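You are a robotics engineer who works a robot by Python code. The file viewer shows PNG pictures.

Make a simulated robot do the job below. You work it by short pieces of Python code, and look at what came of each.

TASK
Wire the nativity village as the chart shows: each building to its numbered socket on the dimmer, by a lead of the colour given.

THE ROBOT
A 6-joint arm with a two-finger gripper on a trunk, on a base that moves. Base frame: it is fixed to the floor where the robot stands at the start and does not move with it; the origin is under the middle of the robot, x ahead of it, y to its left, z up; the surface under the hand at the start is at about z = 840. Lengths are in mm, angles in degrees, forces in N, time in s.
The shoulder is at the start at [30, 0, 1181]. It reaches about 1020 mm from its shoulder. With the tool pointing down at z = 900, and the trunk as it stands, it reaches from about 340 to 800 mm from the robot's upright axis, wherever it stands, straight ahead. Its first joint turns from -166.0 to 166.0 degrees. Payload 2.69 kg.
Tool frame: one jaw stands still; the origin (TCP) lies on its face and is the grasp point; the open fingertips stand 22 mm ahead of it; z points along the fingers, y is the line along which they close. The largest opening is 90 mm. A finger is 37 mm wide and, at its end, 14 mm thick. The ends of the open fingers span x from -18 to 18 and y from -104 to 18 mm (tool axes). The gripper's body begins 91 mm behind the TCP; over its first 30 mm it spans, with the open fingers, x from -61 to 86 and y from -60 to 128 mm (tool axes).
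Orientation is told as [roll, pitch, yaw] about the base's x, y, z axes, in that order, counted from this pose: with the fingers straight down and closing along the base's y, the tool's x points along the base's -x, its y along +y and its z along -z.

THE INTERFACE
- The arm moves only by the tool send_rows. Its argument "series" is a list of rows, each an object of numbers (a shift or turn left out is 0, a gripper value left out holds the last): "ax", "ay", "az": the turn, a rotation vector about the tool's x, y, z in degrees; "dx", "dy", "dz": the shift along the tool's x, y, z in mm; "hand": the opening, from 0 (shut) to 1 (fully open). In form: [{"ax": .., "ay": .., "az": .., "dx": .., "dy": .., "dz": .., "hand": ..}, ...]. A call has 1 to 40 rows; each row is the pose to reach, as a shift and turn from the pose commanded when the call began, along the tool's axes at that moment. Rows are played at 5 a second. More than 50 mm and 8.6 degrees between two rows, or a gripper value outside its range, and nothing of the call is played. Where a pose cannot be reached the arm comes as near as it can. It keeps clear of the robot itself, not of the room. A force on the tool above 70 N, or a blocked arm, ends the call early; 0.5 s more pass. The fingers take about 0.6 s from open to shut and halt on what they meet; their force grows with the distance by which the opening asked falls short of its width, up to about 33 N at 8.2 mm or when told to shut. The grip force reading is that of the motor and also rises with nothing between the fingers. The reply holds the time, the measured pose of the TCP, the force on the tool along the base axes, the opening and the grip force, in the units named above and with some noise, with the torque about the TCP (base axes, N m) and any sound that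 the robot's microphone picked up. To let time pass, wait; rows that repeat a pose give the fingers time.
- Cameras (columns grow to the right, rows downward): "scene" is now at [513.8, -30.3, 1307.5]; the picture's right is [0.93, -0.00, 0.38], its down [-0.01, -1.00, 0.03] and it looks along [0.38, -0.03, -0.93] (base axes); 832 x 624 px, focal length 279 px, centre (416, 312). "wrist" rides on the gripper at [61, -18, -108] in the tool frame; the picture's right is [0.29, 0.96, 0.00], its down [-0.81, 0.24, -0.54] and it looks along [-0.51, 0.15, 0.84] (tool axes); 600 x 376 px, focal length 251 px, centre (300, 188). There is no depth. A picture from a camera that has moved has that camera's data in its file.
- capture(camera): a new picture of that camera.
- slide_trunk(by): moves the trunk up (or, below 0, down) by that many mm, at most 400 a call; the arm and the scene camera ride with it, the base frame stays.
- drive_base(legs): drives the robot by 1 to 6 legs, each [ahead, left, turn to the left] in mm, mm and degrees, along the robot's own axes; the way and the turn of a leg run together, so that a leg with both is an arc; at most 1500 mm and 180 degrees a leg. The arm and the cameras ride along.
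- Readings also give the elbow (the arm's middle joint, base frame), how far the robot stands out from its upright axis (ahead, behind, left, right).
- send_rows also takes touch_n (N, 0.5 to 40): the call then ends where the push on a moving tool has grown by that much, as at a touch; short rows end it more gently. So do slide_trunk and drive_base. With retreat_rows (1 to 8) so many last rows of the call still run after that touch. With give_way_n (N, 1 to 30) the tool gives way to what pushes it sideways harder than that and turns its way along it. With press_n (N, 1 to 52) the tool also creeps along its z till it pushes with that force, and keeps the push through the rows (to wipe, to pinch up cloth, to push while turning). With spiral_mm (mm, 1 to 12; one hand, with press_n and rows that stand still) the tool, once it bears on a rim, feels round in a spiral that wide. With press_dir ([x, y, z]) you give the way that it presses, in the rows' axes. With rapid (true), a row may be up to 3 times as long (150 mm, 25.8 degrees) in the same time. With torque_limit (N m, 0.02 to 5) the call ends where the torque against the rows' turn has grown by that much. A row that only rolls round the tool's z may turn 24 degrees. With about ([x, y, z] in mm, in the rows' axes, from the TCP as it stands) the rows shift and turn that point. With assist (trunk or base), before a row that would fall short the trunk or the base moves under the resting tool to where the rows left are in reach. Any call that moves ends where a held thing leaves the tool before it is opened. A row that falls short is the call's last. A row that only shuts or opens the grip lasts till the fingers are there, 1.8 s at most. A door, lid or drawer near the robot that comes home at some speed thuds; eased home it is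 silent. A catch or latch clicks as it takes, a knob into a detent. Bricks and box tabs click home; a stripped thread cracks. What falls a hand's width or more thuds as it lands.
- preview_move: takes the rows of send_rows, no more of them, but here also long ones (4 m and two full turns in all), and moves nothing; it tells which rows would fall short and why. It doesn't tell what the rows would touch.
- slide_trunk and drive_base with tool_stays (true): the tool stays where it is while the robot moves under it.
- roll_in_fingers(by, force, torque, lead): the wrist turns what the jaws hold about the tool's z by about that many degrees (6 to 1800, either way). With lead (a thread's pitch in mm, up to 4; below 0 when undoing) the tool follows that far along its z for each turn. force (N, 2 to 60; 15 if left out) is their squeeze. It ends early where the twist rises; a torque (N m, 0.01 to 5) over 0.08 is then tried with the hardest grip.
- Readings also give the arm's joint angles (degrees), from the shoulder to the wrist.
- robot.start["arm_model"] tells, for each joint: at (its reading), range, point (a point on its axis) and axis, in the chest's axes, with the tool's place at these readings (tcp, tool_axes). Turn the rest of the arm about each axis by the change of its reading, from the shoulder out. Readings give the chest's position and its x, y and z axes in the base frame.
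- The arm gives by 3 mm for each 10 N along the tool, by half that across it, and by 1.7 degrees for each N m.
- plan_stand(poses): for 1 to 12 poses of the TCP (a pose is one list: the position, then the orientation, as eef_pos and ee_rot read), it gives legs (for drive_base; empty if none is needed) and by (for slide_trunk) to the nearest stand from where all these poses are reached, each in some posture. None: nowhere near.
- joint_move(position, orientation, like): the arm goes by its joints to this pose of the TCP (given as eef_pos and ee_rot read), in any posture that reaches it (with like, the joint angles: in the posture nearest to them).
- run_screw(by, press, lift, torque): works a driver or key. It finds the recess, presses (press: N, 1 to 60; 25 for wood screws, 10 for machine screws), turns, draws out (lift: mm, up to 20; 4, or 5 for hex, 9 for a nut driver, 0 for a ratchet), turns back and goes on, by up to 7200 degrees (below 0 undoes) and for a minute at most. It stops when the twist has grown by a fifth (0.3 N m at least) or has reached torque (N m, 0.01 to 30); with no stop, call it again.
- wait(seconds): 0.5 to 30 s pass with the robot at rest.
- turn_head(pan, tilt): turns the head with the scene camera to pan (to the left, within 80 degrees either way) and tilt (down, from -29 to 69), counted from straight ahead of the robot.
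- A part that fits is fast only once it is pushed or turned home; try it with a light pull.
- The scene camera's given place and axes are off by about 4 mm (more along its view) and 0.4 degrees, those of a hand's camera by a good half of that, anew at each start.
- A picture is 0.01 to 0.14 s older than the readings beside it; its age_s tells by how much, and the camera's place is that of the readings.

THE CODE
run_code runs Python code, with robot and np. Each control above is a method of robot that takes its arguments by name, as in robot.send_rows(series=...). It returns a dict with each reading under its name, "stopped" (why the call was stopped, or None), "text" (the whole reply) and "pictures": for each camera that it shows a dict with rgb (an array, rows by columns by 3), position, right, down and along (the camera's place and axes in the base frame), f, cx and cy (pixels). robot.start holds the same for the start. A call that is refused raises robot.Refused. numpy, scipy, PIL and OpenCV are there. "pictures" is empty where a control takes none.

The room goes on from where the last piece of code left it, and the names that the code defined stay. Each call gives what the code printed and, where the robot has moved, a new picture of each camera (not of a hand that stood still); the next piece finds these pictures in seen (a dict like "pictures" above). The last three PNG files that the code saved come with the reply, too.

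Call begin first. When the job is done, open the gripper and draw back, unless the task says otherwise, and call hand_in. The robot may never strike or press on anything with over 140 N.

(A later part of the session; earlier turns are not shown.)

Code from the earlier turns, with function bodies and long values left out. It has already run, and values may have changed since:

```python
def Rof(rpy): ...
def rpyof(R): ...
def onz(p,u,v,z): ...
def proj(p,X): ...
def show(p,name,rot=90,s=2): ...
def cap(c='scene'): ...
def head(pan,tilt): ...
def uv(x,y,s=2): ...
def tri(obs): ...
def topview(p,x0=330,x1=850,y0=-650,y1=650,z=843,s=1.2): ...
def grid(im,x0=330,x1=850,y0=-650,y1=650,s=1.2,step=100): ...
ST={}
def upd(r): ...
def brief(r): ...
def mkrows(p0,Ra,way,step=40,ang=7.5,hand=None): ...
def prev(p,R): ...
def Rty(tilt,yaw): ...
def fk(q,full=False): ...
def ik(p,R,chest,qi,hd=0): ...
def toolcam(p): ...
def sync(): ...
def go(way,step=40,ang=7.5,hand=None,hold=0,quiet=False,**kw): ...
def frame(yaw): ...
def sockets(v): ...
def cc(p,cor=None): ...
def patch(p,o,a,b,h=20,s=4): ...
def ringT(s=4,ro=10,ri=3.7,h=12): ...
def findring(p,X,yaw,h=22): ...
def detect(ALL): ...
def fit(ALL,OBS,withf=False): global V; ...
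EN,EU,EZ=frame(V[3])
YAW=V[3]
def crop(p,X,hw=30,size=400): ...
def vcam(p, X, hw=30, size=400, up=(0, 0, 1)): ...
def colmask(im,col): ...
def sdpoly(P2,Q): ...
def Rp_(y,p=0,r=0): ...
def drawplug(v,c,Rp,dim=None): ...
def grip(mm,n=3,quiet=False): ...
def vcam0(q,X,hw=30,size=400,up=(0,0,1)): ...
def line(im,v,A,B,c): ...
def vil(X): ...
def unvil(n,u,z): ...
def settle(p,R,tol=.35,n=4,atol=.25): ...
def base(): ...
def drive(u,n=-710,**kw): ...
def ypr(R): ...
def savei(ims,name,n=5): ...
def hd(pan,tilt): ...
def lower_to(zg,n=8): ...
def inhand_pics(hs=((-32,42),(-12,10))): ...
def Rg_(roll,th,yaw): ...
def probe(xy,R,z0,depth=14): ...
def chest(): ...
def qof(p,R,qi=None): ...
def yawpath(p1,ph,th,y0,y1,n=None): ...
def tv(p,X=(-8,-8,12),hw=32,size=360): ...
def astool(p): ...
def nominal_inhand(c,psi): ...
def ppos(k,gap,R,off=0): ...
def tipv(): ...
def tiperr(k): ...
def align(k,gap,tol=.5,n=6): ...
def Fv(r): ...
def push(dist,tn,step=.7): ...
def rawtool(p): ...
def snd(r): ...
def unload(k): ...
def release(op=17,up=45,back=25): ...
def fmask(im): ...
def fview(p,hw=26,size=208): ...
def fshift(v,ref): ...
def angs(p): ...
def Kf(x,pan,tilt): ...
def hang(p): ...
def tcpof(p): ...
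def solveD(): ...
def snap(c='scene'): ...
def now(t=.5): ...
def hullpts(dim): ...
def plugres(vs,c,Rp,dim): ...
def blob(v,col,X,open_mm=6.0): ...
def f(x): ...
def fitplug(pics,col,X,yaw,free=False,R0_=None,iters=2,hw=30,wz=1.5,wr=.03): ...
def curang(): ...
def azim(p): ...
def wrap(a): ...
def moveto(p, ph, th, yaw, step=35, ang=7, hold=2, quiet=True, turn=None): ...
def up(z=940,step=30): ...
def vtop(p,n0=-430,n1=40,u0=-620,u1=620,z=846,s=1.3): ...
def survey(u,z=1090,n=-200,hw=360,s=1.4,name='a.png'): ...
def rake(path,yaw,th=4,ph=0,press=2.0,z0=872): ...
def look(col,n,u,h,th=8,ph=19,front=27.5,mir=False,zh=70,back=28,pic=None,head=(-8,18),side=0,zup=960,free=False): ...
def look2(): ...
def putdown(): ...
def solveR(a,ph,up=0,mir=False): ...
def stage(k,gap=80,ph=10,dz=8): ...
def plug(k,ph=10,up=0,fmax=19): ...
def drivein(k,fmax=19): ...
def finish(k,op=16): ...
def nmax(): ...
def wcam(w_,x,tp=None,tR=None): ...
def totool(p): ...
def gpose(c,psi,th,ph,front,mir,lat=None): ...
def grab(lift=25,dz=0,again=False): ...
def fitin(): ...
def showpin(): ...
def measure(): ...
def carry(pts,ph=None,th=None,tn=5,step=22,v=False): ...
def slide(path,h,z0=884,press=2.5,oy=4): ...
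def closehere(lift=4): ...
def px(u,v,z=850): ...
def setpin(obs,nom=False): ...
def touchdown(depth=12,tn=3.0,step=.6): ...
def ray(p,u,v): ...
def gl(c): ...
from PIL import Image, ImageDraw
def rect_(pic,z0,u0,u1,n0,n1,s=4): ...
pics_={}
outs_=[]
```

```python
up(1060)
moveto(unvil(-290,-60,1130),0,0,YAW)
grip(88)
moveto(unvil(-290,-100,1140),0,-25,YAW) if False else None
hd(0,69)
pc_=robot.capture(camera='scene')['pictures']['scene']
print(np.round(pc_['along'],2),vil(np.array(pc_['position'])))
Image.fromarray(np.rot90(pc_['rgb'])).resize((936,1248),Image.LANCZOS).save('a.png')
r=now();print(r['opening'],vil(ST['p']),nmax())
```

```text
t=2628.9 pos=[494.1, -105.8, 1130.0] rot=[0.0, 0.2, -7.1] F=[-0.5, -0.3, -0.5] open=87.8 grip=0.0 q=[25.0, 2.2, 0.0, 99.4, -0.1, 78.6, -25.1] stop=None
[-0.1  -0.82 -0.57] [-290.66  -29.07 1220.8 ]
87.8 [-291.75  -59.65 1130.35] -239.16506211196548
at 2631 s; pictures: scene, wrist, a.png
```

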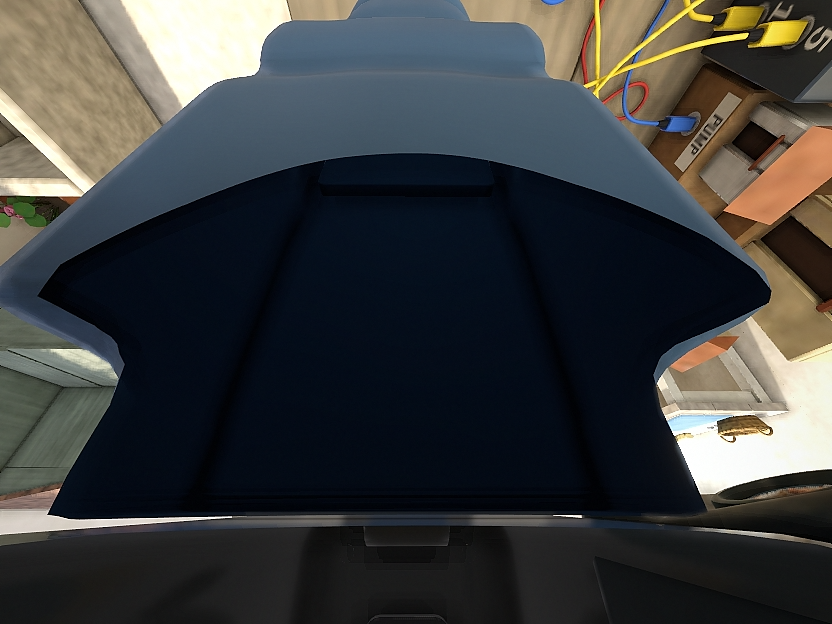

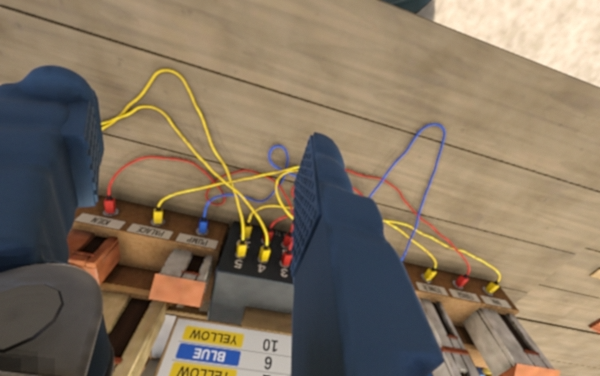

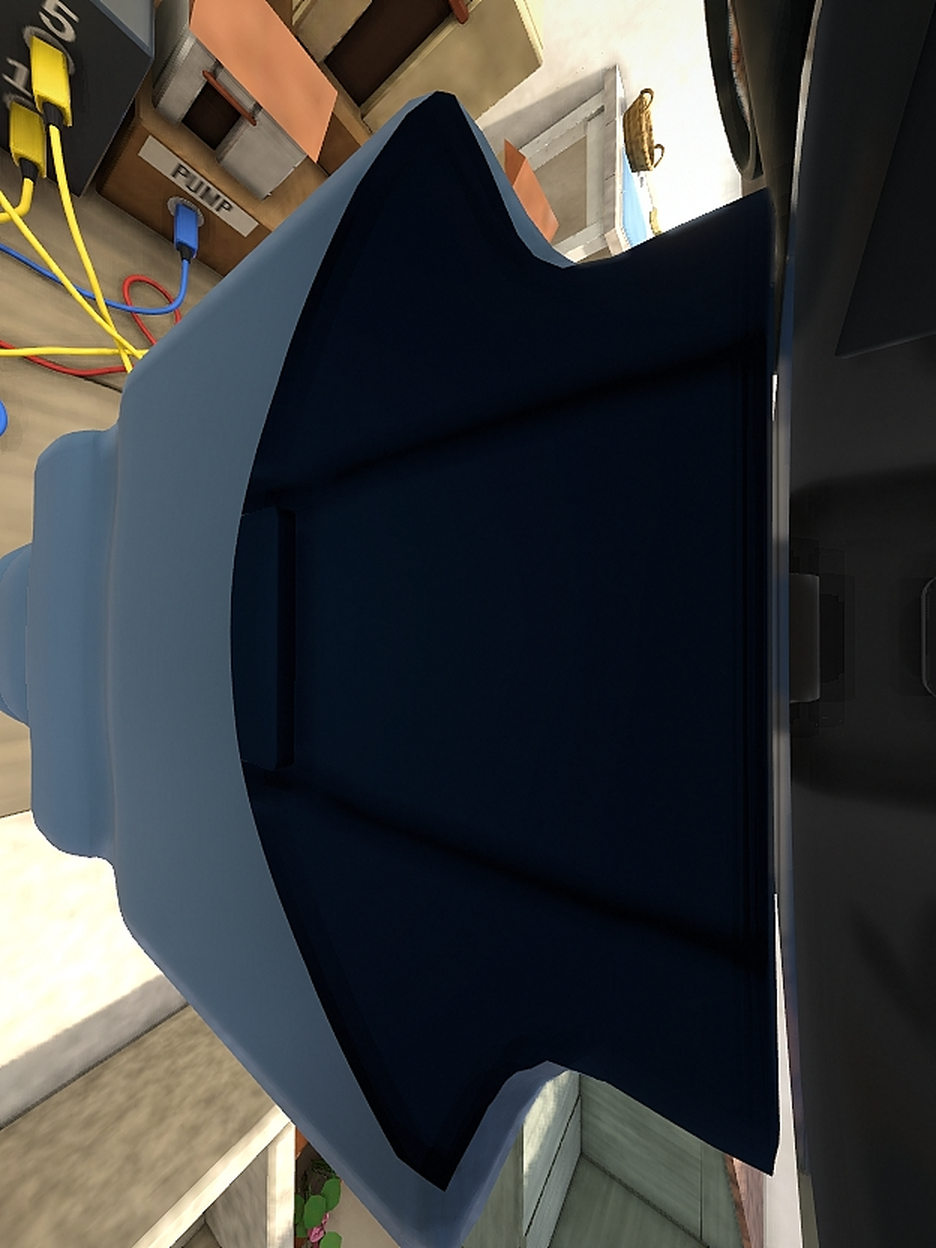

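```python
hd(-55,0)
pc_=robot.capture(camera='scene')['pictures']['scene']
if np.dot(pc_['along'],EN)<0:
    hd(55,0); pc_=robot.capture(camera='scene')['pictures']['scene']
print(np.round(pc_['along'],2))
Image.fromarray(np.rot90(pc_['rgb'])).resize((936,1248),Image.LANCZOS).save('a.png')
```

```text
[ 0.81 -0.1  -0.58]
at 2633 s; pictures: scene, wrist, a.png
```

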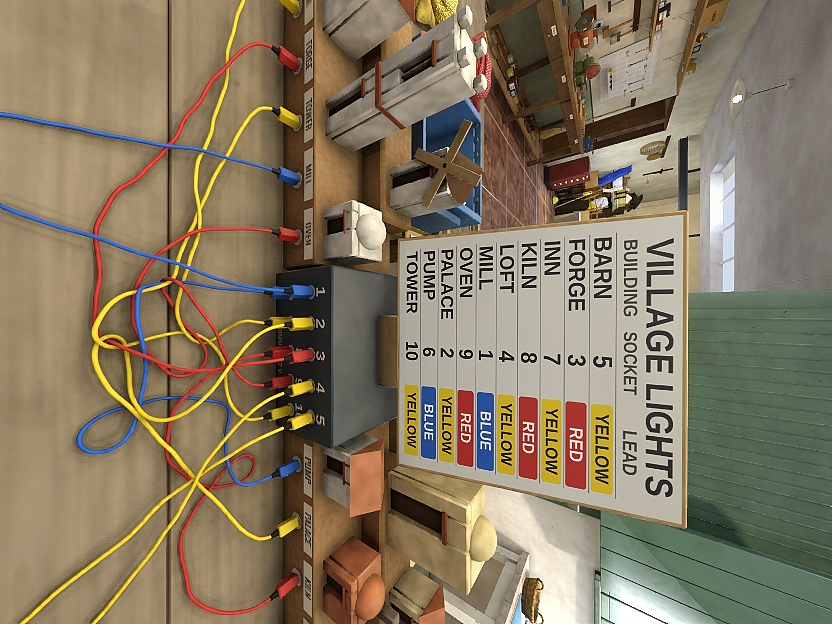

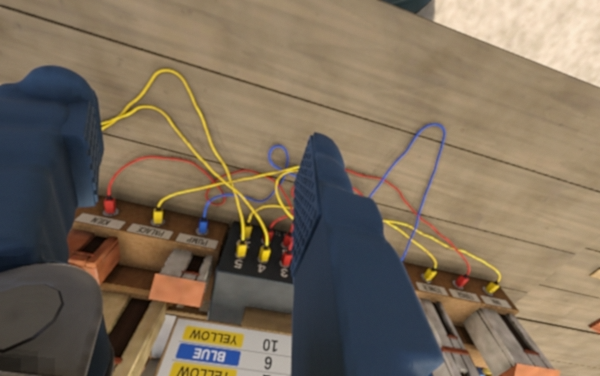

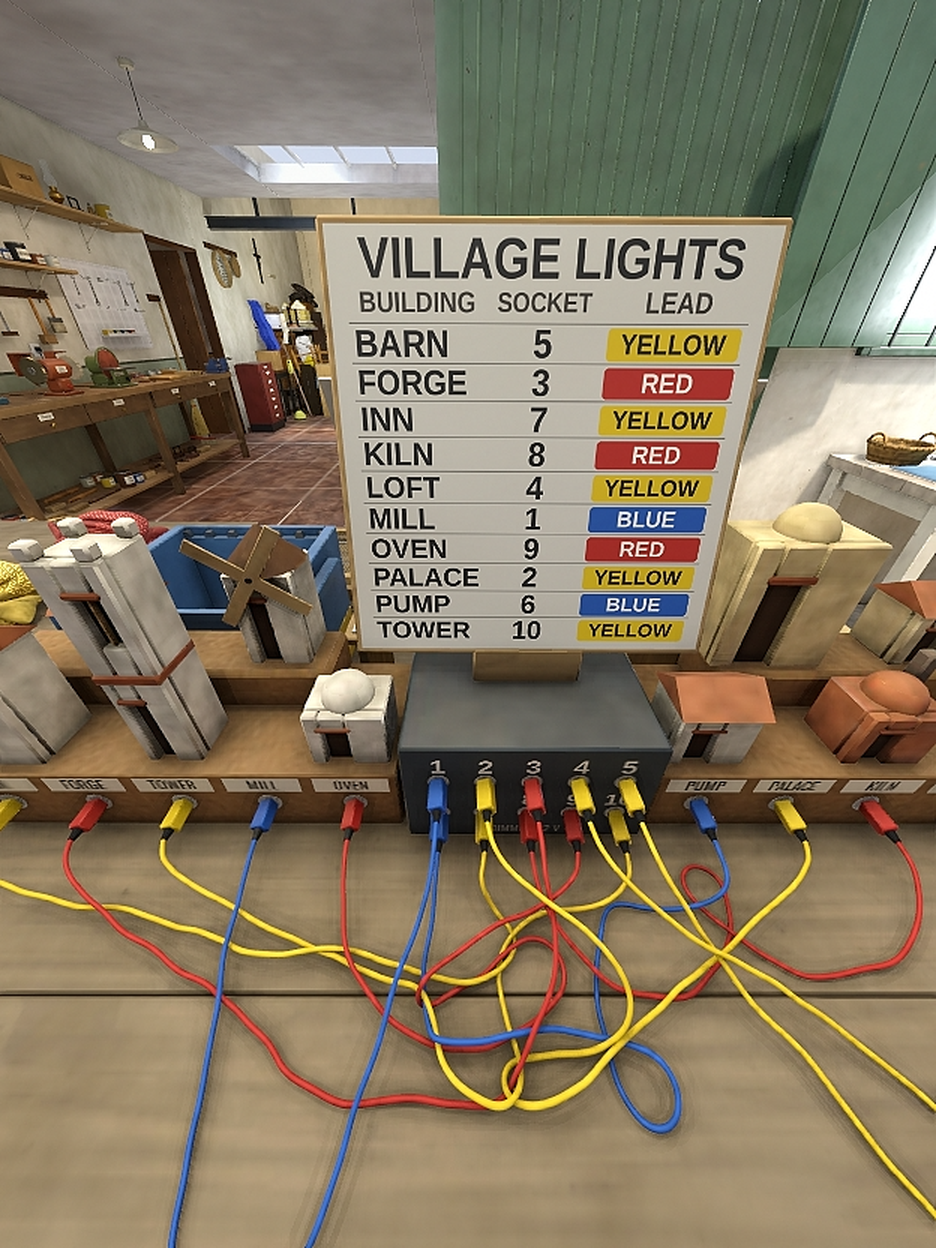

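Request:
hand_in()

```text
Handed in.
```

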